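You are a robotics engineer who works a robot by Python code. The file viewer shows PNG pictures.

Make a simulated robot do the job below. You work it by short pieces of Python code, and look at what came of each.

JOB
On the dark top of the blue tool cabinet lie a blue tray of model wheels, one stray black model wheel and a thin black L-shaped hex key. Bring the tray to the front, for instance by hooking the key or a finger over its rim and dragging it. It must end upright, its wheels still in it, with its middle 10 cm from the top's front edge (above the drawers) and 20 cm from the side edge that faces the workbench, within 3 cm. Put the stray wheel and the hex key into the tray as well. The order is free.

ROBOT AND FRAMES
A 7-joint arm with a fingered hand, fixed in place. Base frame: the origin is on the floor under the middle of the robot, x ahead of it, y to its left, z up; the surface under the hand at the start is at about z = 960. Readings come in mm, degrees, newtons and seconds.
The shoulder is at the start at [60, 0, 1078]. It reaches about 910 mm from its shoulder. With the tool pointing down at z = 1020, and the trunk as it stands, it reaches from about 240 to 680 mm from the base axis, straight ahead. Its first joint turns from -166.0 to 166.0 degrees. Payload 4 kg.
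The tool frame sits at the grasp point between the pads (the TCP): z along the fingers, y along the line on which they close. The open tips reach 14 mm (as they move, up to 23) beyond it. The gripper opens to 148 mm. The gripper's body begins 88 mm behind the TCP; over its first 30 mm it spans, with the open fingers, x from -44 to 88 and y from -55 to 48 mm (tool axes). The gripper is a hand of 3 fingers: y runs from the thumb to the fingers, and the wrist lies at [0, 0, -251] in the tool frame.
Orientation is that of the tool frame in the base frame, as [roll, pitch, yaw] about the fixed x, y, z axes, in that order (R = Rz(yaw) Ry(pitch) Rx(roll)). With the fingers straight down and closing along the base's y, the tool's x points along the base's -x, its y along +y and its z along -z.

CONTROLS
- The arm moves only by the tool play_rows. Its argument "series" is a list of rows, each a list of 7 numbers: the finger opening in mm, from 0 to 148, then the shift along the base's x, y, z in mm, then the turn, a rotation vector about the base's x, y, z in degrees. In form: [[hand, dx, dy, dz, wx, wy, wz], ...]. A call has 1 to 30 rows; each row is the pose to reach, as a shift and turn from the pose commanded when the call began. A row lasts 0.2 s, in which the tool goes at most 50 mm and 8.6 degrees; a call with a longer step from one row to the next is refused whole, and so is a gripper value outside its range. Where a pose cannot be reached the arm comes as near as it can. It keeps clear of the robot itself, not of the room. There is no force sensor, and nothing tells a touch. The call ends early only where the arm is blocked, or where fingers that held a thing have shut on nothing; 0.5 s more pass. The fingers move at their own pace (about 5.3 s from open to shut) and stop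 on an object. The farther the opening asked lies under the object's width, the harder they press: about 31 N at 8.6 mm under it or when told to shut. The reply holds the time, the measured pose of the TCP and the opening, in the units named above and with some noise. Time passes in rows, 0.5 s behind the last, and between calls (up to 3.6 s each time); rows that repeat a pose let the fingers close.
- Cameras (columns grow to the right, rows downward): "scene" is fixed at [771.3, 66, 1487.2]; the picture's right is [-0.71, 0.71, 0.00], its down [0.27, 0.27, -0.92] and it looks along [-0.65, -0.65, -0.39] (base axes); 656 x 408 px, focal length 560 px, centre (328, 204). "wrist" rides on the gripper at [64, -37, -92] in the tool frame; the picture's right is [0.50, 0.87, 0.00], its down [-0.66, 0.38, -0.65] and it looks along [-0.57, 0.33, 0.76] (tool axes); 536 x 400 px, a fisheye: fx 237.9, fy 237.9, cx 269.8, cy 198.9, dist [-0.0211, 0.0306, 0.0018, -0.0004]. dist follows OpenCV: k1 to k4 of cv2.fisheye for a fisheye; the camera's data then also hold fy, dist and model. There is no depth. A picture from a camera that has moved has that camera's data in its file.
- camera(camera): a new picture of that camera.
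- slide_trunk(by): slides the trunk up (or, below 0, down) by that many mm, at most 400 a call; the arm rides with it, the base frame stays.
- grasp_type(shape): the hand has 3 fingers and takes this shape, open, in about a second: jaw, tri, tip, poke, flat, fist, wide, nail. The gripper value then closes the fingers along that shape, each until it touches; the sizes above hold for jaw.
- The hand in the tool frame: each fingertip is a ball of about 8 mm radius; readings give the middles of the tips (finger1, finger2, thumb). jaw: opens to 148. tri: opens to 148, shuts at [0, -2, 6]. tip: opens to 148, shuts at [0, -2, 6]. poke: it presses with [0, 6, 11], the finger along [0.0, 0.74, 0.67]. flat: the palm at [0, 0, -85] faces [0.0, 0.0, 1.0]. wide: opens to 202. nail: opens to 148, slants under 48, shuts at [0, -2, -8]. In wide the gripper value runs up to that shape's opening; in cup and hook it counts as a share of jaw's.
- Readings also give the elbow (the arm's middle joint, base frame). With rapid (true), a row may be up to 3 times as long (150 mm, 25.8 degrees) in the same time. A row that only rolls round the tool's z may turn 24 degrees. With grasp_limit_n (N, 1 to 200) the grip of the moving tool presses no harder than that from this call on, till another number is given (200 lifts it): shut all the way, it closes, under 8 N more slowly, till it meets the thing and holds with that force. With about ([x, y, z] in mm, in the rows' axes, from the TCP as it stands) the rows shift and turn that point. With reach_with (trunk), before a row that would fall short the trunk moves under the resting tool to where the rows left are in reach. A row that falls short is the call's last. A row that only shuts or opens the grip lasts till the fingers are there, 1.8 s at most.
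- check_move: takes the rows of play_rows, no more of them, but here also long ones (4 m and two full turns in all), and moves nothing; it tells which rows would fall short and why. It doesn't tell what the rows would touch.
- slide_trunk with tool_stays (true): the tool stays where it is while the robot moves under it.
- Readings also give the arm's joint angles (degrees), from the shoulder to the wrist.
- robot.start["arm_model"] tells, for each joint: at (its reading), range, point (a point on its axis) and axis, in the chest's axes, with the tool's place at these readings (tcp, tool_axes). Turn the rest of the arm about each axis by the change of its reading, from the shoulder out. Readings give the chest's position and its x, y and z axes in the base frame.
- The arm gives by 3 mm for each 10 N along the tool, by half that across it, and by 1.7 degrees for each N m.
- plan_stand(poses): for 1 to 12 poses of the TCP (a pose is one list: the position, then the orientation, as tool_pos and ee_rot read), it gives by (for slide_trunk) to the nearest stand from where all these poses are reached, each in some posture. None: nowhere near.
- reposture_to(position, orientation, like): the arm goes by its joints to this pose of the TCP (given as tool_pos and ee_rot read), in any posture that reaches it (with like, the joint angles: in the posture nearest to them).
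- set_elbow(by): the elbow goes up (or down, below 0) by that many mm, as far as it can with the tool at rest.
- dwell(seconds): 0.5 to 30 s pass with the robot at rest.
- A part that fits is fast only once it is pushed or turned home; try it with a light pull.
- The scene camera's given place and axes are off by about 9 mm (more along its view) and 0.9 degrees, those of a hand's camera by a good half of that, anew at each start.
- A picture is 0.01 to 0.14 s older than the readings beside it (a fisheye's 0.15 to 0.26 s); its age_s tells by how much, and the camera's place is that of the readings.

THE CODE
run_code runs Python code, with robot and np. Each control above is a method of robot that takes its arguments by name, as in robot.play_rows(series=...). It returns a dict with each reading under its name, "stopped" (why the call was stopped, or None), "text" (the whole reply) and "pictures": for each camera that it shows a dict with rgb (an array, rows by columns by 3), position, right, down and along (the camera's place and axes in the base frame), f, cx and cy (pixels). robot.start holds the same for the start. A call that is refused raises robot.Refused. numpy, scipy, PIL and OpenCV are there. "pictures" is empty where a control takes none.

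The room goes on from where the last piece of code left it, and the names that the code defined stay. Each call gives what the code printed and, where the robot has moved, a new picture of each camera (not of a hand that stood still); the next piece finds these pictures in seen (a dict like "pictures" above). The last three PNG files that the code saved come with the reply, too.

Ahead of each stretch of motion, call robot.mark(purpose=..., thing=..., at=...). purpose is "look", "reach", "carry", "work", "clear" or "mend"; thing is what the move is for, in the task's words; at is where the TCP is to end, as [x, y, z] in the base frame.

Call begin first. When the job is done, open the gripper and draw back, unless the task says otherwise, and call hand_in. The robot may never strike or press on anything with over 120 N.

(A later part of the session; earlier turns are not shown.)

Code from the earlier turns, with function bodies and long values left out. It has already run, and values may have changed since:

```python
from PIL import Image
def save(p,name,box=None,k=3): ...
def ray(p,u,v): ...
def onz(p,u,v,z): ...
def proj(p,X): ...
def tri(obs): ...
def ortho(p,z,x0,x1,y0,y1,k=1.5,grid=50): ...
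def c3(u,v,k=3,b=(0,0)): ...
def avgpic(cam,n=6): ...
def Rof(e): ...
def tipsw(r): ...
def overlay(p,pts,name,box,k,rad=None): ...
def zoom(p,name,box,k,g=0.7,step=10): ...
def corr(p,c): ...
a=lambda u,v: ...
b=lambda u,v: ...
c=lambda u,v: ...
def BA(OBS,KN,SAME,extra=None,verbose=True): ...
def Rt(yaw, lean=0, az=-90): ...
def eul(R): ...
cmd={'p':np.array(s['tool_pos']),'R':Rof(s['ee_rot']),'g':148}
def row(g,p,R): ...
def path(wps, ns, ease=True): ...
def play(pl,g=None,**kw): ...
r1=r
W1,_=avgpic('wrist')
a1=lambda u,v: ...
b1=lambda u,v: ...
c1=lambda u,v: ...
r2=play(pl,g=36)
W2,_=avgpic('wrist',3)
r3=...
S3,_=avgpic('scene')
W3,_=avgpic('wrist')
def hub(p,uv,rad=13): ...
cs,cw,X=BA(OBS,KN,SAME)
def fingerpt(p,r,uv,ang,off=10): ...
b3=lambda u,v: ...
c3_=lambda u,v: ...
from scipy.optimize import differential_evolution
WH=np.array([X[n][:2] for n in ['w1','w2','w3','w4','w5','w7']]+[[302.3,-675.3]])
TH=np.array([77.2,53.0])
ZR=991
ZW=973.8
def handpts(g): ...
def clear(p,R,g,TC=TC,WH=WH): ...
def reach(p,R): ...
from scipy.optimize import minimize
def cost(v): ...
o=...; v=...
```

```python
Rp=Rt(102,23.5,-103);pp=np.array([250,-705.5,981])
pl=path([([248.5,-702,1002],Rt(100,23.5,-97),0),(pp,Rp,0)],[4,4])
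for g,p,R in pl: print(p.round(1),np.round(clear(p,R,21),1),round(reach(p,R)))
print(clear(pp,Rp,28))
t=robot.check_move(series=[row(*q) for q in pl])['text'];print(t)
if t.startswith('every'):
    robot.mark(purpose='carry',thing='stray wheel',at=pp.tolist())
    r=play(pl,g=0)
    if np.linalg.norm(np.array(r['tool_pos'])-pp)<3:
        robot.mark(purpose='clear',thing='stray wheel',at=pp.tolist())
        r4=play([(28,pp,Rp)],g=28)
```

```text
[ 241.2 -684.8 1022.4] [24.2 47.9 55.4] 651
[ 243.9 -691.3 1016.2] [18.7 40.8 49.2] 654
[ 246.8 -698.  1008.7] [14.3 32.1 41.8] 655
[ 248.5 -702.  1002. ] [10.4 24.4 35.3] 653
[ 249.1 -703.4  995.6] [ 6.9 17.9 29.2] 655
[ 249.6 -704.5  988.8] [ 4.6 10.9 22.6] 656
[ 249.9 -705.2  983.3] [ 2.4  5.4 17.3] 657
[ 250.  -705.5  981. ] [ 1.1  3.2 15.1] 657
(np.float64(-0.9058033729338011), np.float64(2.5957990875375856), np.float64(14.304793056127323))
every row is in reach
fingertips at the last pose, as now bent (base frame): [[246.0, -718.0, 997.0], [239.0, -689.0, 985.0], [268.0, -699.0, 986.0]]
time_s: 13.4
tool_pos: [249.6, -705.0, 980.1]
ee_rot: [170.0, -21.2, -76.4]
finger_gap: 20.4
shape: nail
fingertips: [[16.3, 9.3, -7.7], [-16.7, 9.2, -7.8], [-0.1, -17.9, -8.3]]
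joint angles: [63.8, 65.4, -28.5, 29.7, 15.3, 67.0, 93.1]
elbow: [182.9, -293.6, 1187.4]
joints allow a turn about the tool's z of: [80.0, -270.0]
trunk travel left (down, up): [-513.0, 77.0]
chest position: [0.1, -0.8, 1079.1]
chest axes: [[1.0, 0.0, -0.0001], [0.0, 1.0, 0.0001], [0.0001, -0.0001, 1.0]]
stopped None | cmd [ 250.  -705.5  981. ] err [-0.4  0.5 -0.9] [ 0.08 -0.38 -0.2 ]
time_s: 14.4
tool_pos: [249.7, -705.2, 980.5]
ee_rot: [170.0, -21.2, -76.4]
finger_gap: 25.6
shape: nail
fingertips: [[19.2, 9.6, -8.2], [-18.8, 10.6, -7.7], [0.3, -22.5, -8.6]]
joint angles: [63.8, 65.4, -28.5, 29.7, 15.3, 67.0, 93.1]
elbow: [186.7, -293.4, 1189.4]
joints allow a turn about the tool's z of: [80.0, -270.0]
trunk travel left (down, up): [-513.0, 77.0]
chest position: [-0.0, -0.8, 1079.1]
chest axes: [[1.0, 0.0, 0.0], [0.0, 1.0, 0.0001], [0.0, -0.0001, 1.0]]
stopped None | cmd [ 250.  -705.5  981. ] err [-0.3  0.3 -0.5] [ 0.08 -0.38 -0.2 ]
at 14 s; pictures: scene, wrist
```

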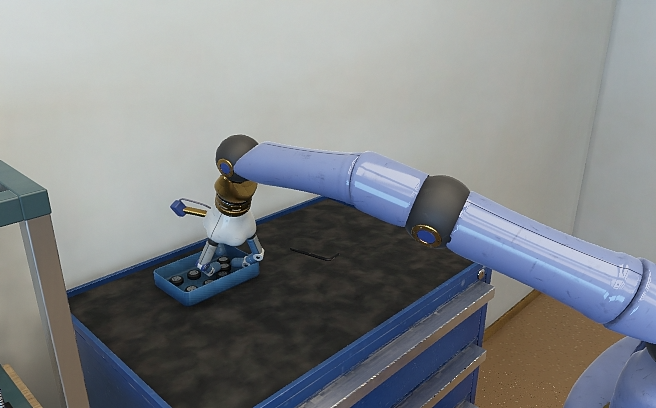

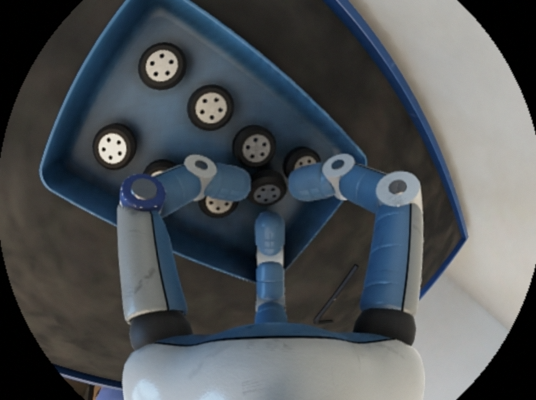

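```python
W4,_=avgpic('wrist',3);S4,_=avgpic('scene',3)
Image.fromarray(ortho(corr(W4,cw),991,190,390,-780,-620,5,10)).save('a.png')
zoom(S4,'b.png',(140,210,290,320),7)
Rh=Rt(120,14,-90);ph=np.array([287.5,-647.5,969.5])
plh=path([([255,-698,999],Rt(106,22,-100),30),([283,-654,1001],Rt(118,15,-91),30),([287.5,-647.5,990],Rh,30),(ph,Rh,30)],[3,4,2,3])
for g,p,R in plh: print(p.round(1),np.round(clear(p,R,g),1),round(reach(p,R)))
print(robot.check_move(series=[row(*q) for q in plh]+[row(30,[316,-415,969.5],Rh)])['text'])
```

```text
[ 250.7 -704.4  985.5] [ 1.7  6.6 18.8] 658
[ 252.5 -701.7  993.9] [ 5.4 14.7 27.4] 659
[ 255. -698.  999.] [ 8.3 19.8 32.6] 659
[ 260.2 -689.8  999.9] [ 6.6 21.  34. ] 659
[ 268.7 -676.4 1000.5] [ 5.4 22.1 35.2] 655
[ 277.3 -662.8 1000.9] [ 4.5 25.1 36.1] 651
[ 283. -654. 1001.] [ 7.4 30.  36.7] 651
[ 286.1 -649.6  997. ] [ 7.5 28.2 32.8] 649
[ 287.5 -647.5  990. ] [ 6.5 21.  26. ] 648
[ 287.5 -647.5  982. ] [ 6.  13.1 18. ] 646
[ 287.5 -647.5  973.5] [6.  4.9 9.5] 644
[ 287.5 -647.5  969.5] [6.  1.3 5.5] 643
every row is in reach
fingertips at the last pose, as now bent (base frame): [[317.0, -434.0, 983.0], [298.0, -402.0, 975.0], [335.0, -402.0, 976.0]]
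at 14 s; pictures: scene, wrist, a.png, b.png
```

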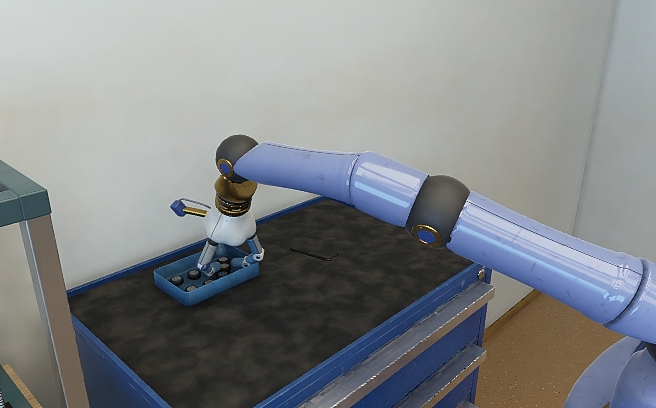

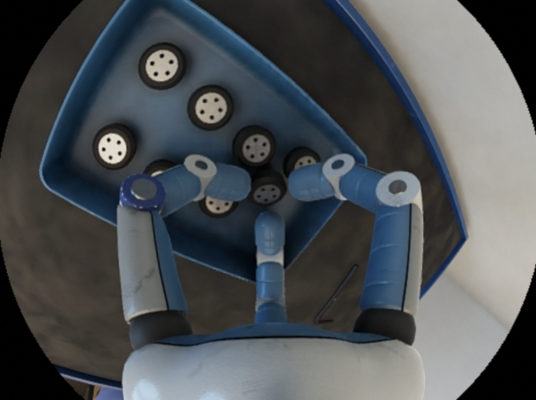

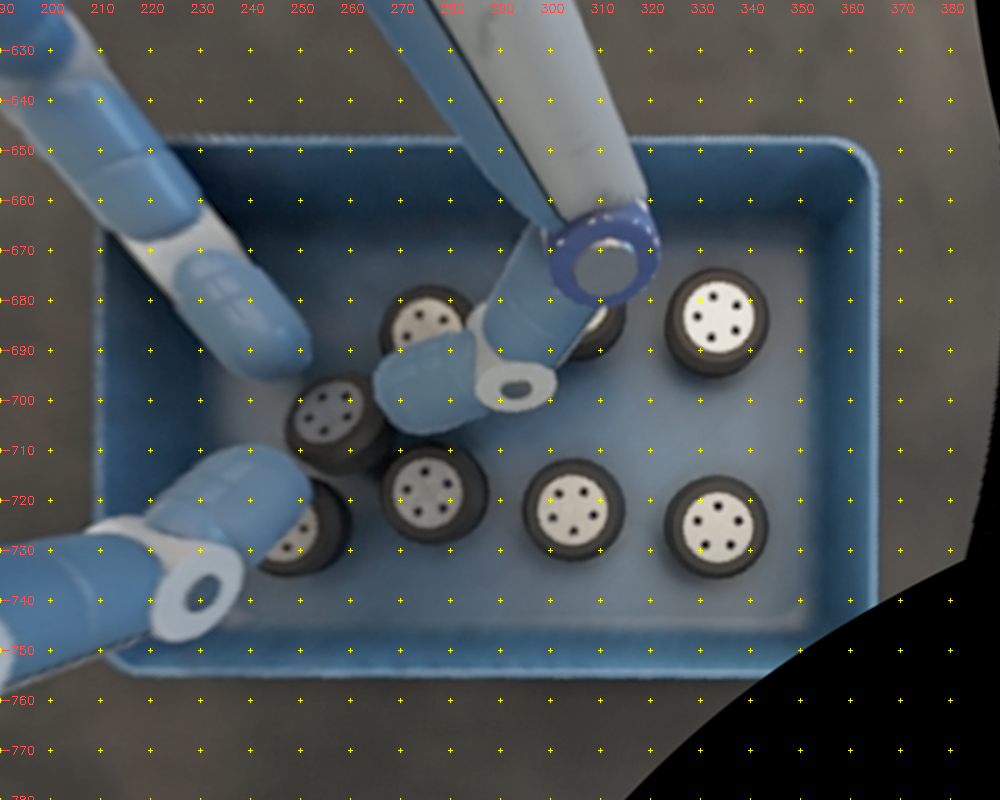

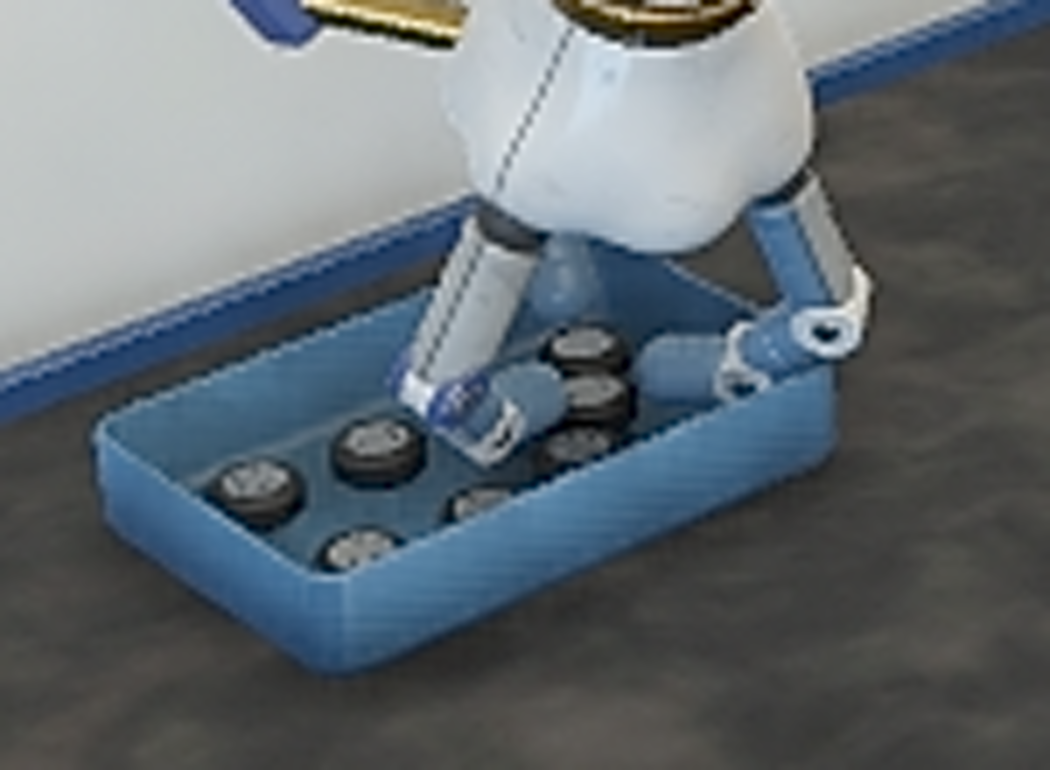

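```python
ph=np.array([287.5,-645.5,970.5])
plh=path([([255,-698,1000],Rt(106,22,-100),32),([283,-652,1002],Rt(118,15,-91),32),([287.5,-645.5,991],Rh,32),(ph,Rh,32)],[3,4,2,3])
plh=[(28 if i<3 else 32,p,R) for i,(g,p,R) in enumerate(plh)]
robot.mark(purpose='reach',thing='tray rim',at=ph.tolist())
r5=play(plh)
W5,_=avgpic('wrist',3);S5,_=avgpic('scene',3)
Image.fromarray(ortho(corr(W5,cw),991,190,390,-780,-600,5,10)).save('a.png')
zoom(S5,'b.png',(140,210,290,320),7)
print(tipsw(r5))
```

```text
time_s: 17.3
tool_pos: [287.0, -646.8, 971.5]
ee_rot: [173.0, -12.2, -59.5]
finger_gap: 30.1
shape: nail
fingertips: [[21.3, 12.2, -8.5], [-21.0, 11.9, -8.8], [-0.4, -23.7, -8.7]]
joint angles: [60.6, 58.4, -23.0, 42.3, 16.0, 68.3, 75.2]
elbow: [198.0, -273.4, 1227.7]
joints allow a turn about the tool's z of: [100.0, -260.0]
trunk travel left (down, up): [-513.0, 77.0]
chest position: [-0.0, -0.8, 1079.1]
chest axes: [[1.0, 0.0, 0.0], [0.0, 1.0, 0.0001], [0.0, -0.0001, 1.0]]
stopped None | cmd [ 287.5 -645.5  970.5] err [-0.5 -1.3  1. ] [-0.04 -0.14 -0.23]
[[ 286.96110702 -668.55138494  985.70055424]
 [ 266.23713797 -632.71034902  977.01681935]
 [ 307.36714158 -632.93960146  977.03253074]]
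at 17 s; pictures: scene, wrist, a.png, b.png
```

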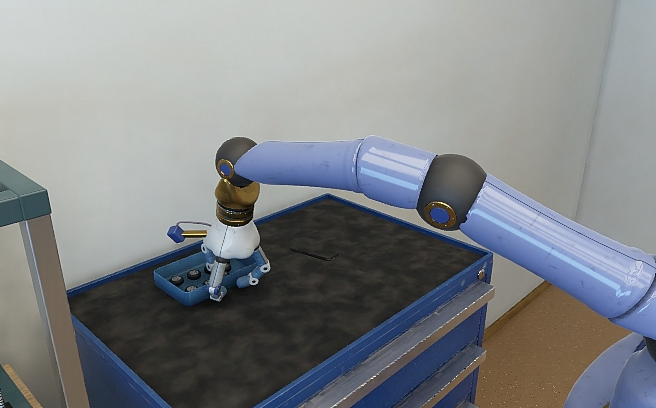

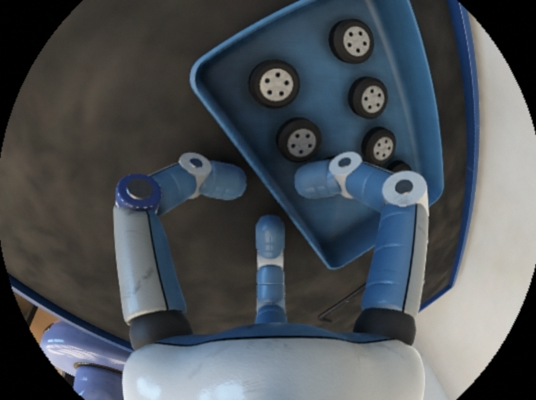

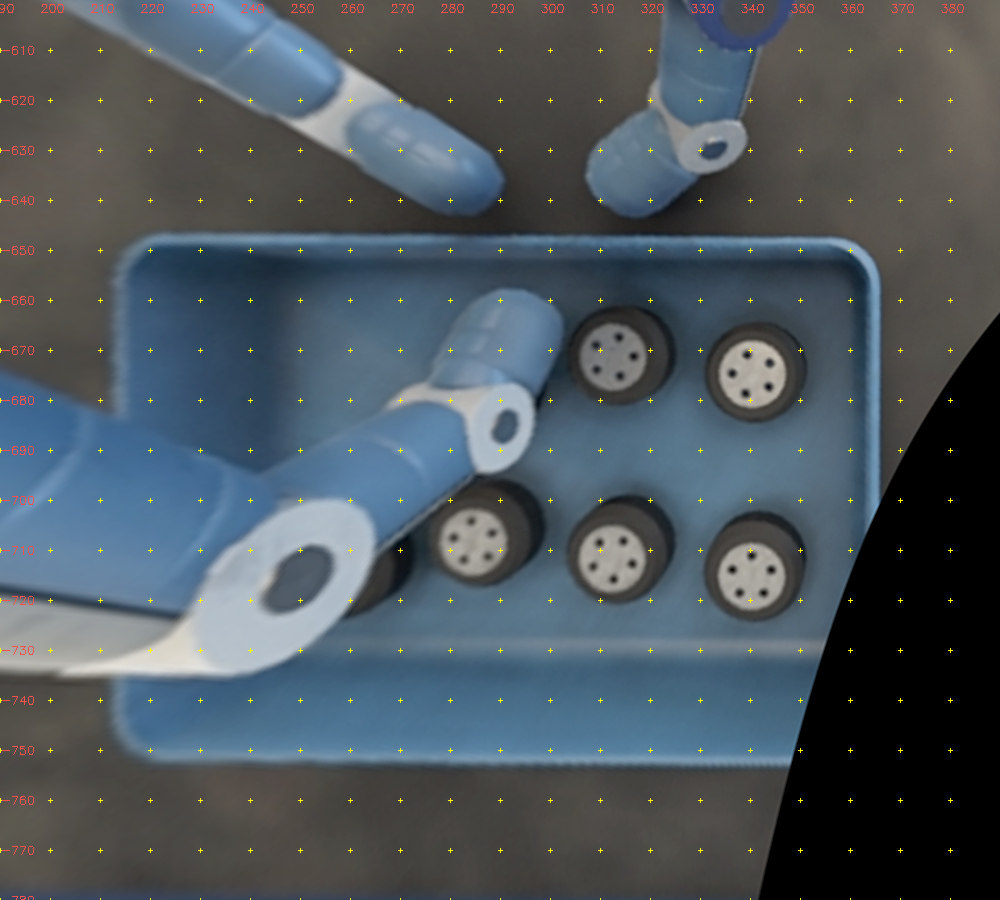

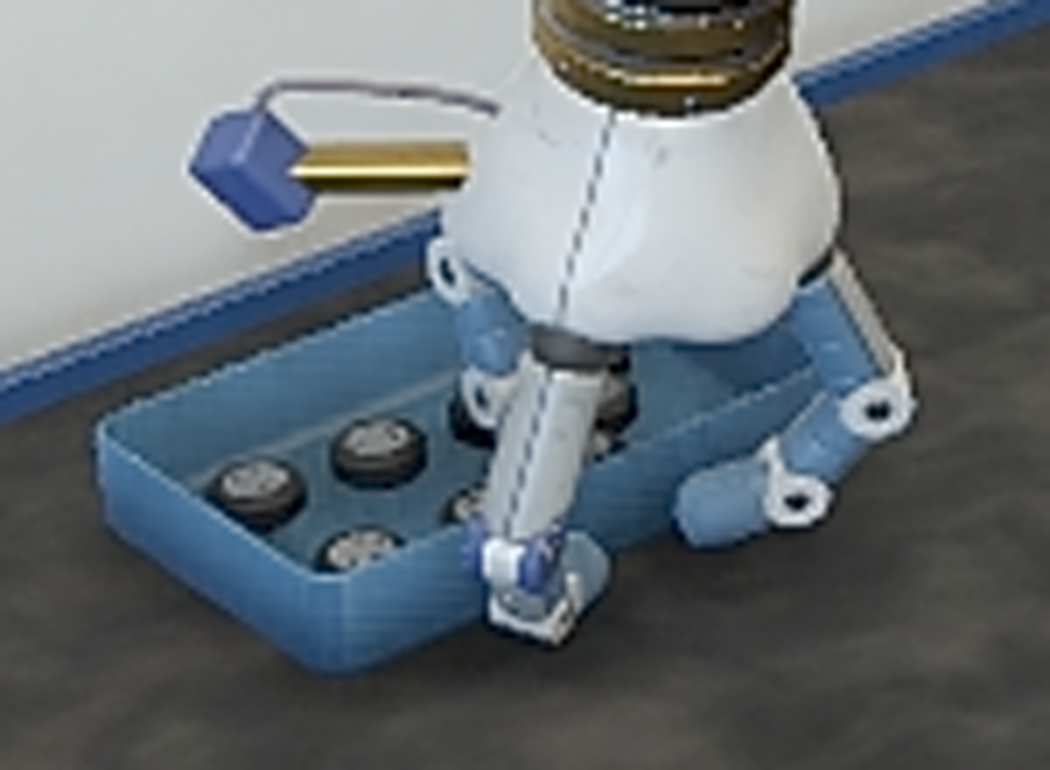

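```python
tipT=np.array(r5['fingertips'][0]); t0=cmd['p']+cmd['R']@tipT; print(t0)
t1=np.array([315,-435.5,983.]);N=20;pl=[]
ss=lambda u:(lambda w:w*w*(3-2*w))(np.clip(u,0,1))
for i in range(1,N+1):
    u=ss(i/N);R=Rt(120,14-11*u,-90)
    t=np.array([t0[0]+(t1[0]-t0[0])*ss(u/0.7),t0[1]+(t1[1]-t0[1])*u,t0[2]+(t1[2]-t0[2])*ss(u/0.04)])
    pl.append((32,t-R@tipT,R))
tx=robot.check_move(series=[row(*q) for q in pl])['text'];print(tx)
if tx.startswith('every'):
    robot.mark(purpose='work',thing='tray',at=pl[-1][1].round().tolist())
    r6=play(pl)
    W6,_=avgpic('wrist',3);S6,_=avgpic('scene',3)
    Image.fromarray(ortho(corr(W6,cw),990,210,420,-560,-380,5,10)).save('a.png')
    Image.fromarray(ortho(corr(W6,cw),969,150,560,-600,-340,3,10)).save('b.png')
    Image.fromarray(ortho(corr(S6,cs),990,210,420,-560,-380,5,10)).save('c.png')
```

```text
[ 287.58449007 -667.26087375  984.68581104]
every row is in reach
fingertips at the last pose, as now bent (base frame): [[315.0, -435.0, 983.0], [294.0, -399.0, 981.0], [336.0, -399.0, 981.0]]
time_s: 21.4
tool_pos: [314.6, -409.9, 974.6]
ee_rot: [178.6, -2.8, -60.0]
finger_gap: 30.5
shape: nail
fingertips: [[21.3, 12.2, -8.5], [-21.0, 11.9, -8.8], [-0.4, -23.7, -8.7]]
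joint angles: [39.7, 27.3, -23.2, 96.7, 10.8, 55.5, 83.9]
elbow: [192.0, -130.2, 1362.5]
joints allow a turn about the tool's z of: [120.0, -310.0]
trunk travel left (down, up): [-513.0, 77.0]
chest position: [-0.0, -0.7, 1079.3]
chest axes: [[1.0, 0.0, 0.0], [0.0, 1.0, 0.0], [0.0, 0.0, 1.0]]
stopped None | cmd [ 314.9 -411.4  973.2] err [-0.3  1.5  1.4] [-0.12 -0.19 -0.03]
at 21 s; pictures: scene, wrist, a.png, b.png, c.png
```

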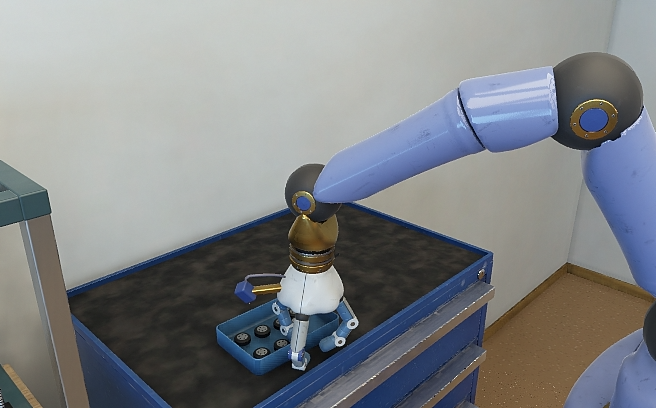

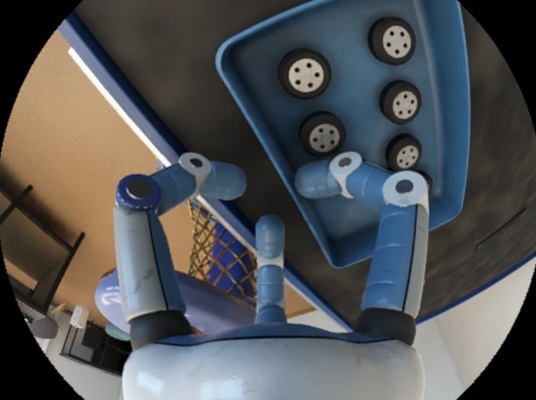

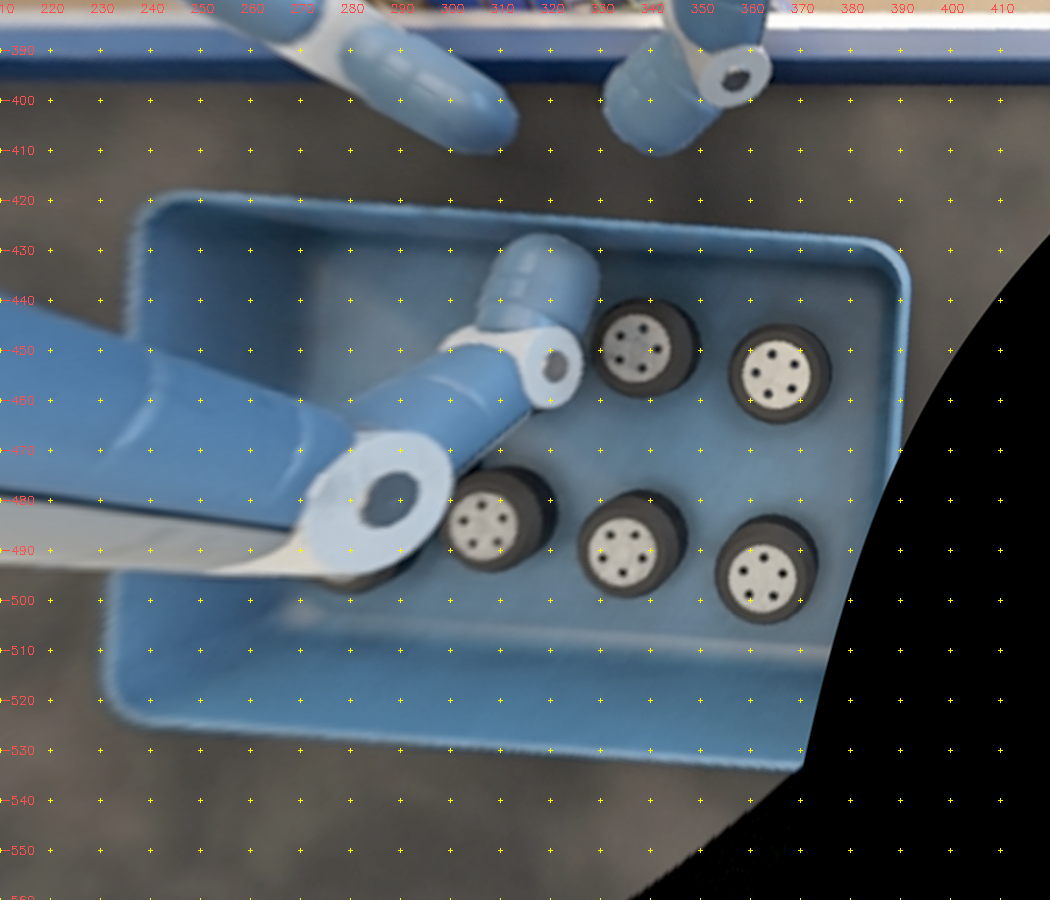

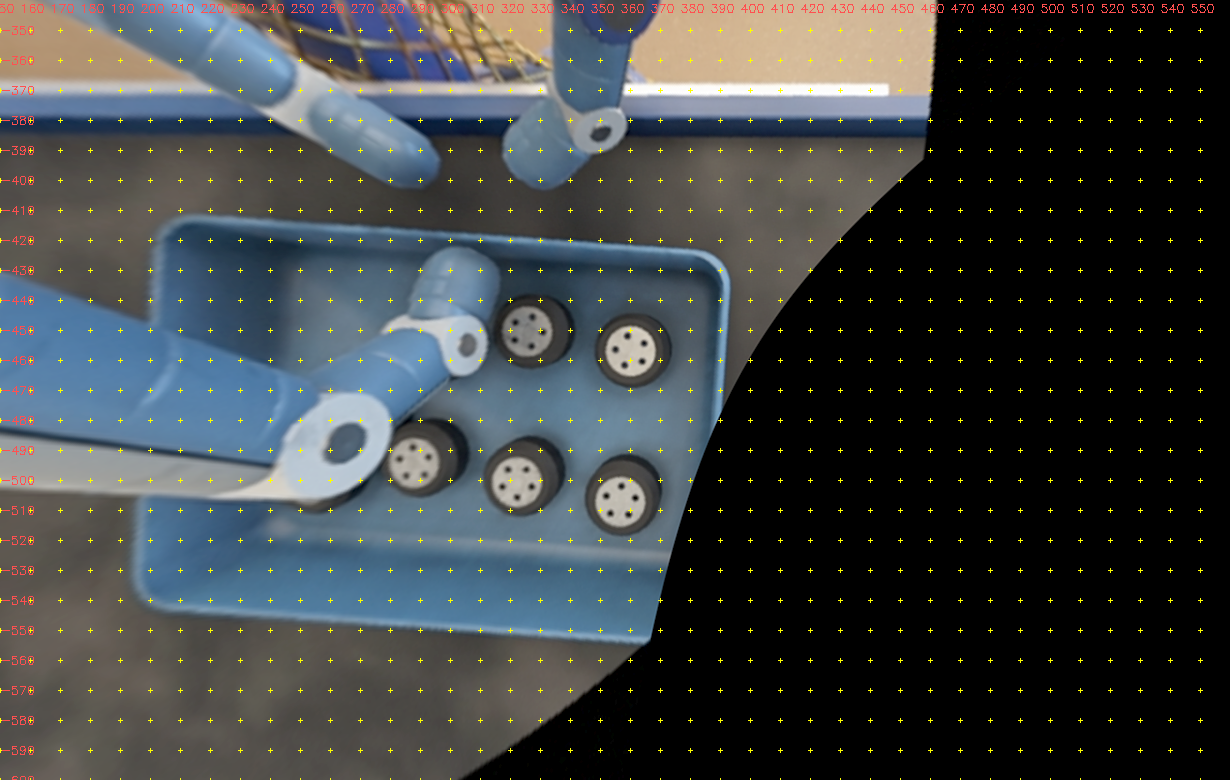

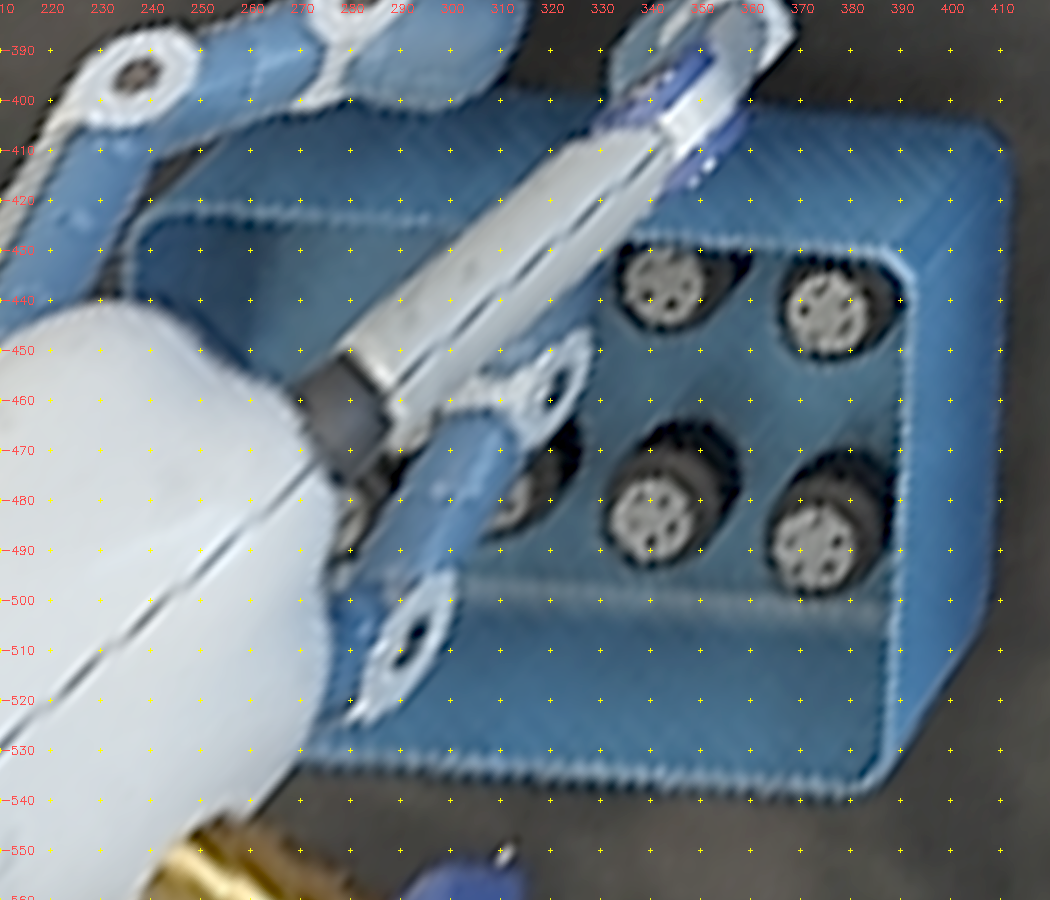

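```python
robot.mark(purpose='clear',thing='tray',at=[312,-420,1008])
pl=path([([314.9,-417,982],Rt(120,3),32),([311,-422,1008],Rt(119,3),32),([210,-530,1022],Rt(111,1.5),16),([90.5,-625.5,995],Rt(102),16)],[2,2,4,6])
pl=[(32 if i<4 else 17,p,R) for i,(g,p,R) in enumerate(pl)]
tx=robot.check_move(series=[row(*q) for q in pl])['text'];print(tx)
if tx.startswith('every'):
    robot.mark(purpose='reach',thing='hex key',at=[90.5,-625.5,960])
    r7=play(pl)
    W7,_=avgpic('wrist',5);S7,_=avgpic('scene',5)
    Image.fromarray(ortho(corr(W7,cw),962,30,140,-700,-570,8,10)).save('a.png')
    Image.fromarray(ortho(corr(S7,cs),962,30,140,-700,-570,8,10)).save('b.png')
    Image.fromarray(ortho(corr(W2,cw),962,30,140,-700,-570,8,10)).save('c.png')
```

```text
every row is in reach
fingertips at the last pose, as now bent (base frame): [[83.0, -649.0, 1004.0], [75.0, -607.0, 1004.0], [114.0, -621.0, 1004.0]]
time_s: 24.6
tool_pos: [90.7, -624.7, 994.9]
ee_rot: [-179.9, 0.1, -77.7]
finger_gap: 16.2
shape: nail
fingertips: [[13.8, 8.3, -8.2], [-14.3, 9.2, -8.5], [0.5, -16.2, -7.4]]
joint angles: [79.0, 58.5, -26.3, 37.3, 22.4, 87.5, 73.2]
elbow: [102.1, -302.4, 1226.0]
joints allow a turn about the tool's z of: [100.0, -260.0]
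trunk travel left (down, up): [-513.0, 77.0]
chest position: [-0.1, -0.9, 1079.3]
chest axes: [[1.0, 0.0, 0.0001], [0.0, 1.0, 0.0002], [-0.0001, -0.0002, 1.0]]
stopped None | cmd [  90.5 -625.5  995. ] err [ 0.2  0.8 -0.1] [ 0.12 -0.08  0.3 ]
at 25 s; pictures: scene, wrist, a.png, b.png, c.png
```

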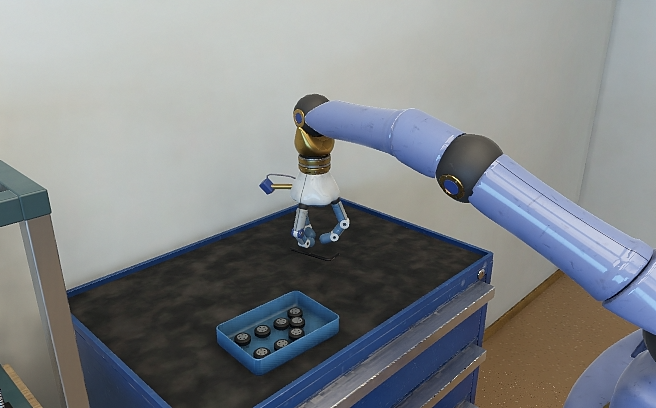

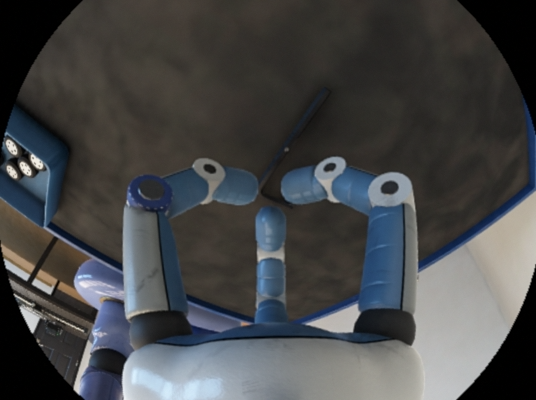

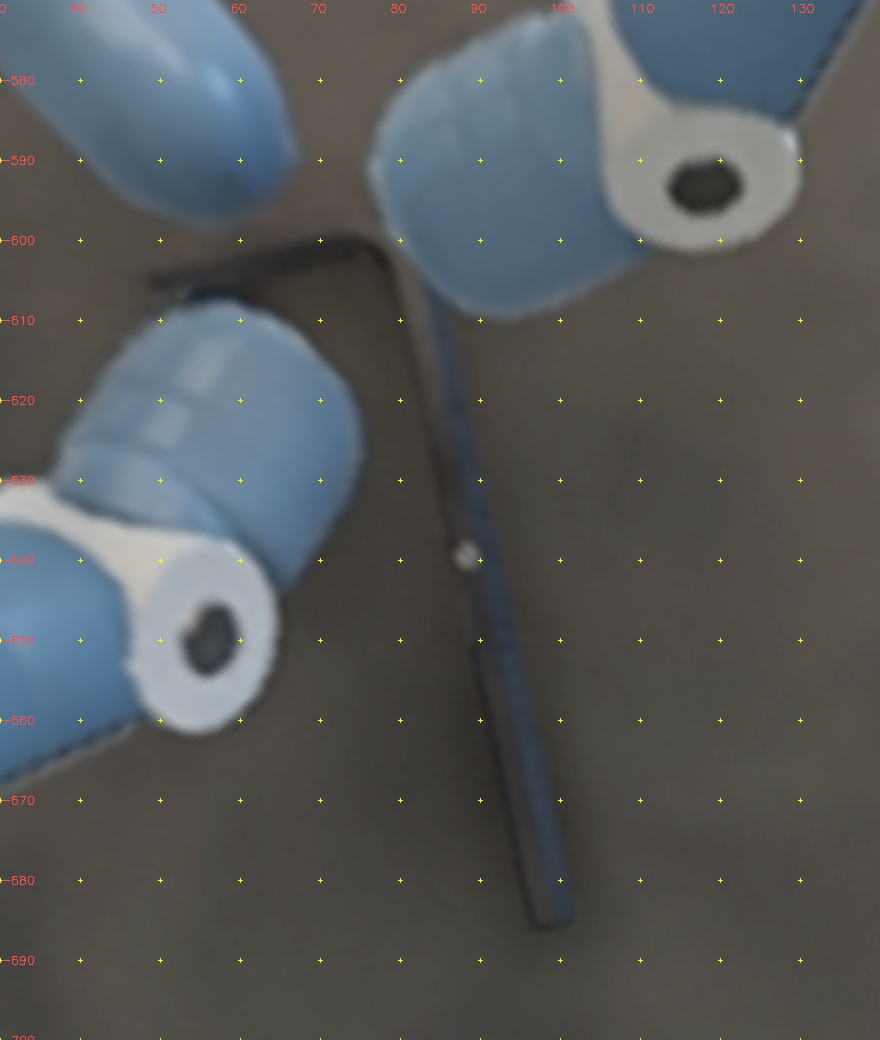

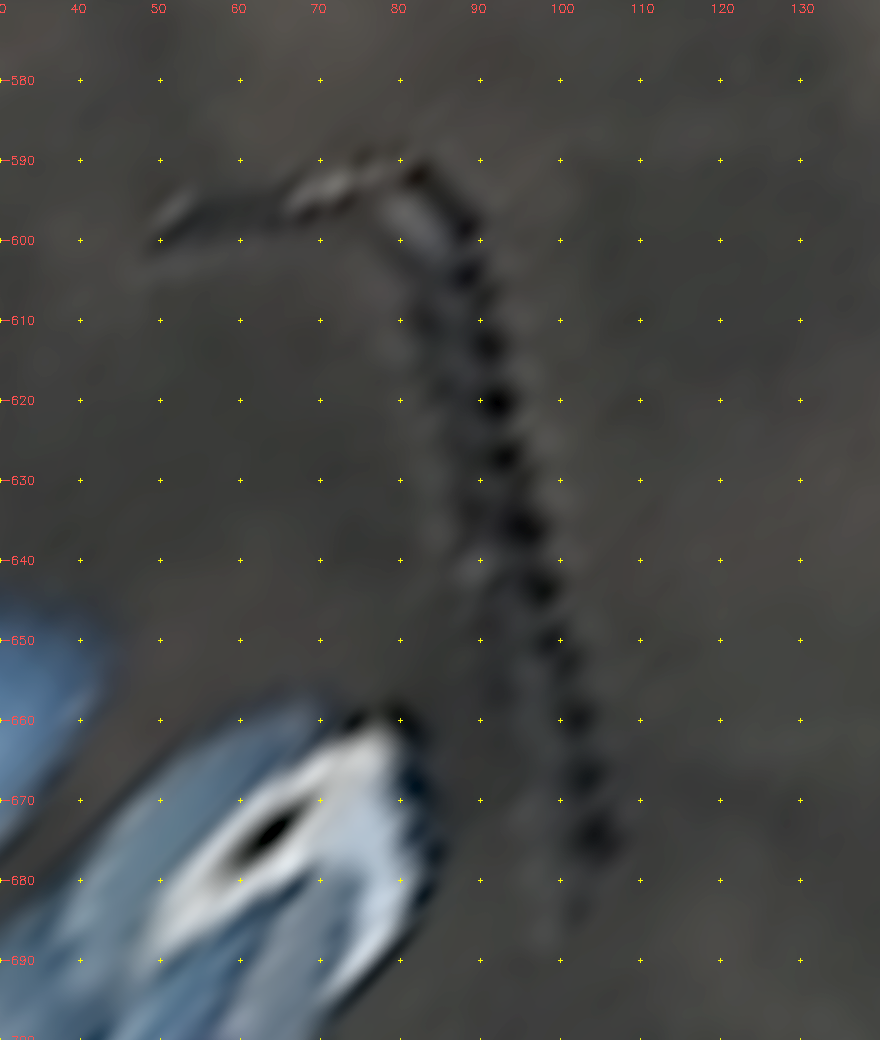

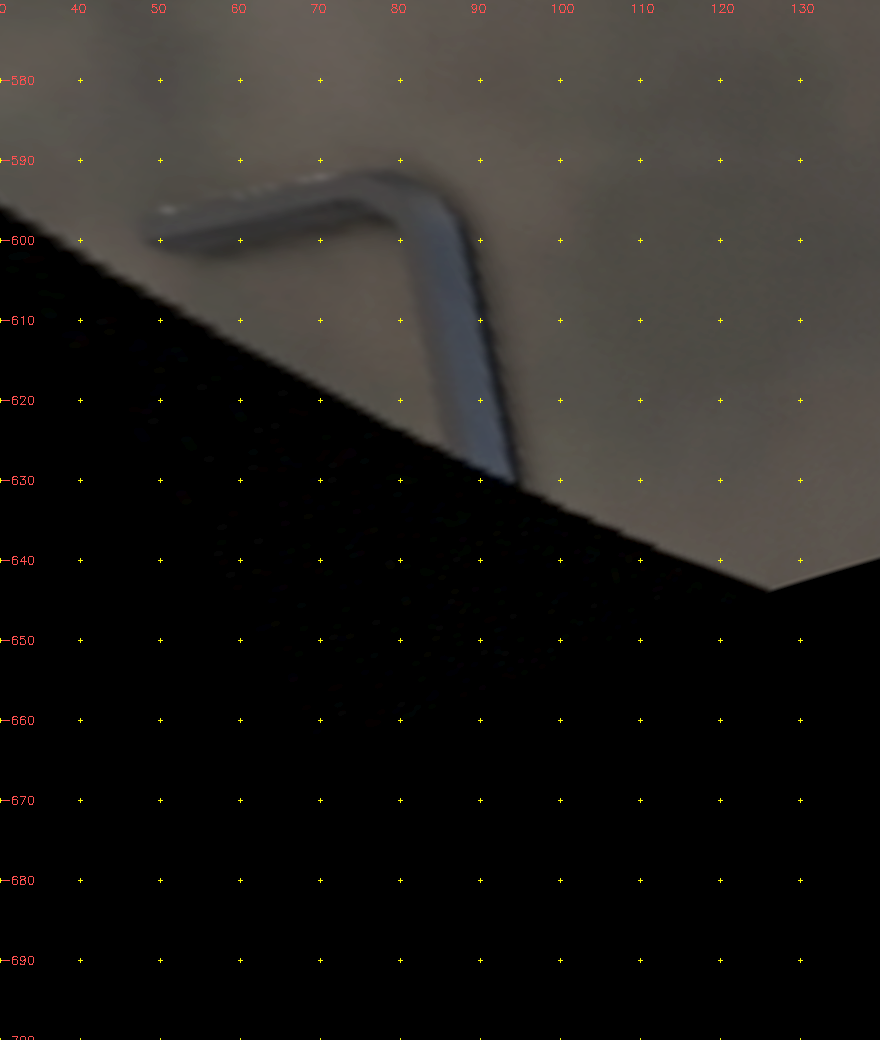

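```python
T7=tipsw(r7)
overlay(corr(W7,cw),list(T7)+[[90.5,-625.5,962],[102,-685.7,962],[86.2,-625,962]],'a.png',(190,70,360,270),6,8)
overlay(corr(S7,cs),list(T7),'b.png',(275,200,365,275),12,8)
print({k:v for k,v in W7.items() if k!='rgb'})
for W,r in ((W1,r1),(W2,r2),(W3,r3),(W5,r5),(W6,r6),(W7,r7)):
    R=Rof(r['ee_rot']);print((R.T@(W['position']-r['tool_pos'])).round(1),(R.T@W['along']).round(3),(R.T@W['right']).round(3))
Image.fromarray(ortho(corr(S7,cs),990,200,560,-600,-340,3,10)).save('c.png')
```

```text
{'position': array([ 140.3, -680.6, 1085.3]), 'right': array([-0.7405, -0.672 , -0.0048]), 'down': array([-0.511 ,  0.5585,  0.6534]), 'along': array([-0.4364,  0.4864, -0.757 ]), 'f': 237.9, 'cx': 269.8, 'cy': 198.9, 'fy': 237.9, 'dist': array([-0.0211,  0.0306,  0.0018, -0.0004]), 'model': 'fisheye', 'age_s': 0.229}
[ 64.1 -37.3 -91.7] [-0.566  0.327  0.756] [0.501 0.866 0.001]
[ 62.9 -35.9 -91.8] [-0.566  0.329  0.756] [ 0.501  0.865 -0.001]
[ 63.1 -37.2 -91.6] [-0.567  0.328  0.756] [ 0.501  0.865 -0.   ]
[ 62.9 -39.6 -92.3] [-0.565  0.328  0.757] [ 0.5    0.866 -0.003]
[ 64.1 -37.5 -90.7] [-0.565  0.328  0.757] [ 0.498  0.867 -0.004]
[ 65.  -36.7 -90.4] [-0.567  0.324  0.757] [0.499 0.867 0.002]
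at 25 s; pictures: a.png, b.png, c.png
```

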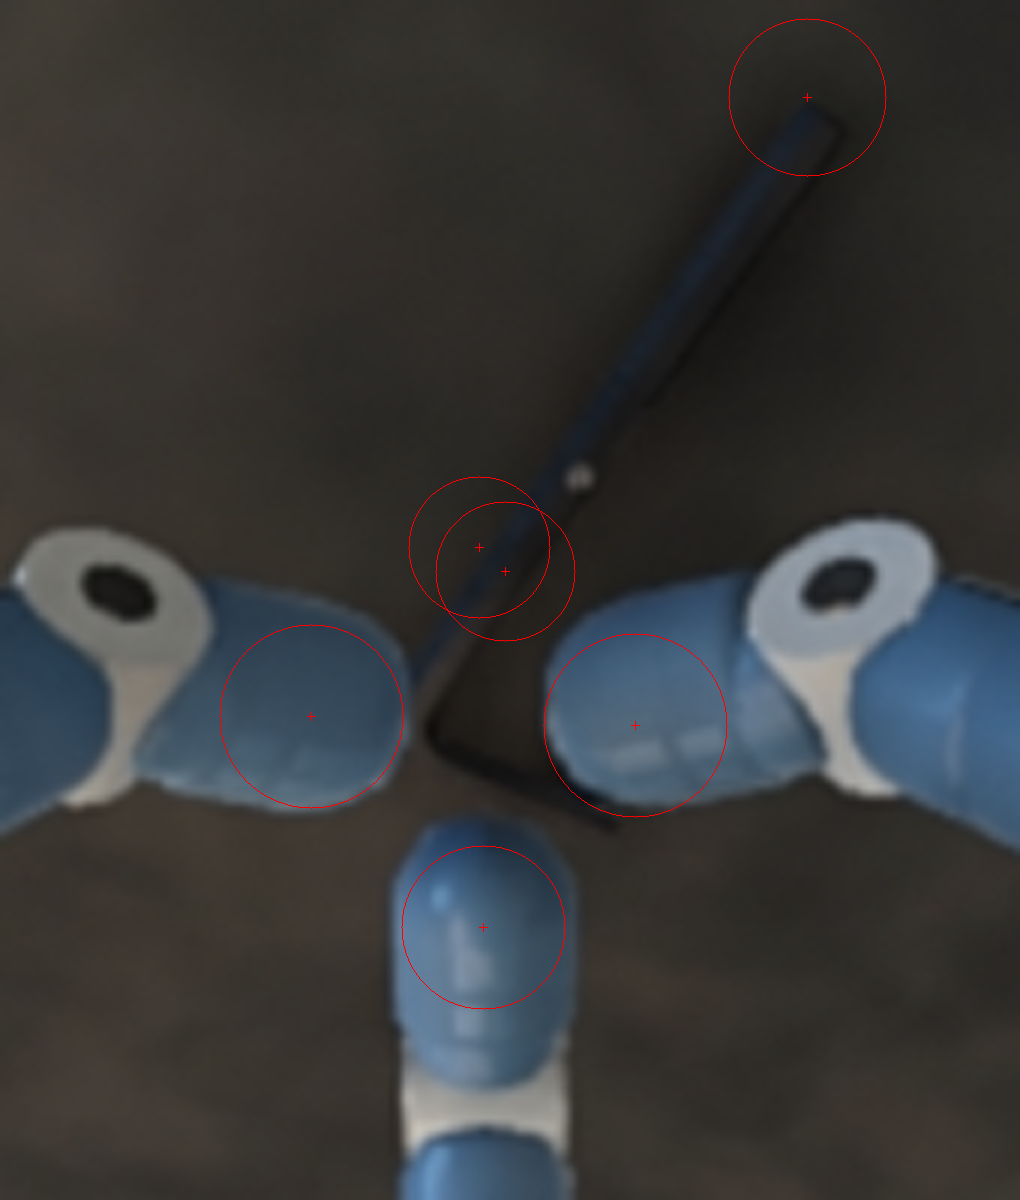

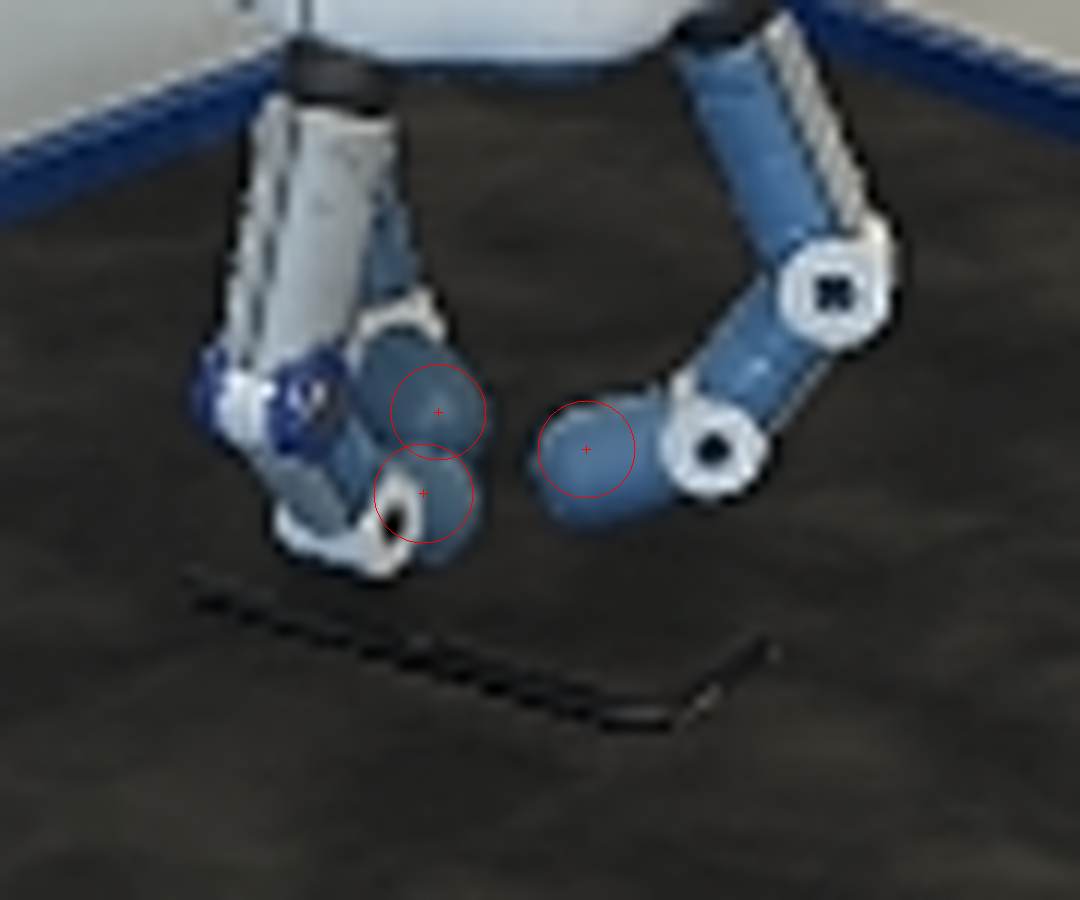

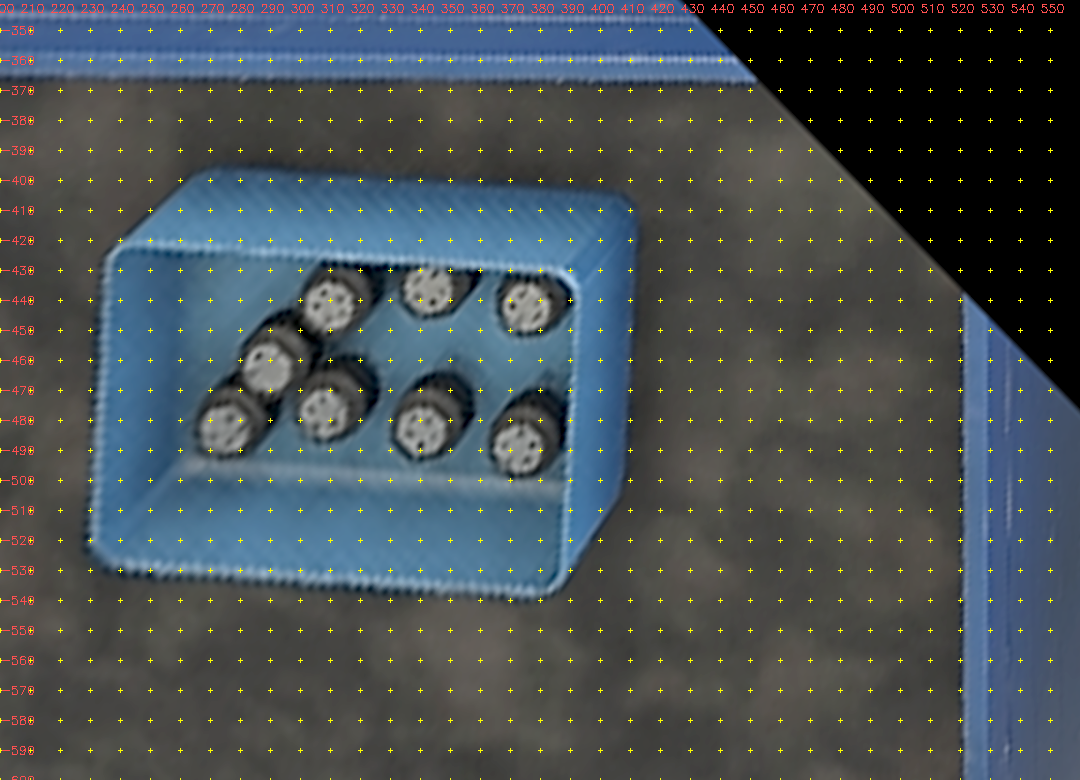

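```python
robot.mark(purpose='reach',thing='hex key',at=[84.4,-630.6,960])
Rk=Rt(101.6)
pl=path([([84.4,-630.6,968],Rk,22),([84.4,-630.6,959.3],Rk,22)],[4,3])
r8=play(pl,g=22)
W8,_=avgpic('wrist',4)
def tcp_from(W,r): return W['position']-Rof(r['ee_rot'])@np.array([64,-37,-92])
print(tcp_from(W8,r8))
zoom(W8,'a.png',(180,90,380,290),6,0.55)
```

```text
time_s: 26.3
tool_pos: [83.5, -631.6, 960.2]
ee_rot: [-179.7, 0.0, -78.3]
finger_gap: 20.7
shape: nail
fingertips: [[15.5, 10.4, -7.9], [-15.8, 9.0, -8.0], [0.3, -19.3, -7.5]]
joint angles: [79.2, 60.3, -26.0, 39.9, 22.7, 83.2, 72.5]
elbow: [101.1, -306.7, 1215.9]
joints allow a turn about the tool's z of: [100.0, -260.0]
trunk travel left (down, up): [-513.0, 77.0]
chest position: [-0.0, -0.8, 1079.4]
chest axes: [[1.0, 0.0, 0.0], [0.0, 1.0, 0.0001], [0.0, -0.0001, 1.0]]
stopped None | cmd [  84.4 -630.6  959.3] err [-0.9 -1.   0.9] [ 0.06 -0.29  0.1 ]
[  86.16256587 -631.0350828   958.90753045]
at 26 s; pictures: scene, wrist, a.png
```

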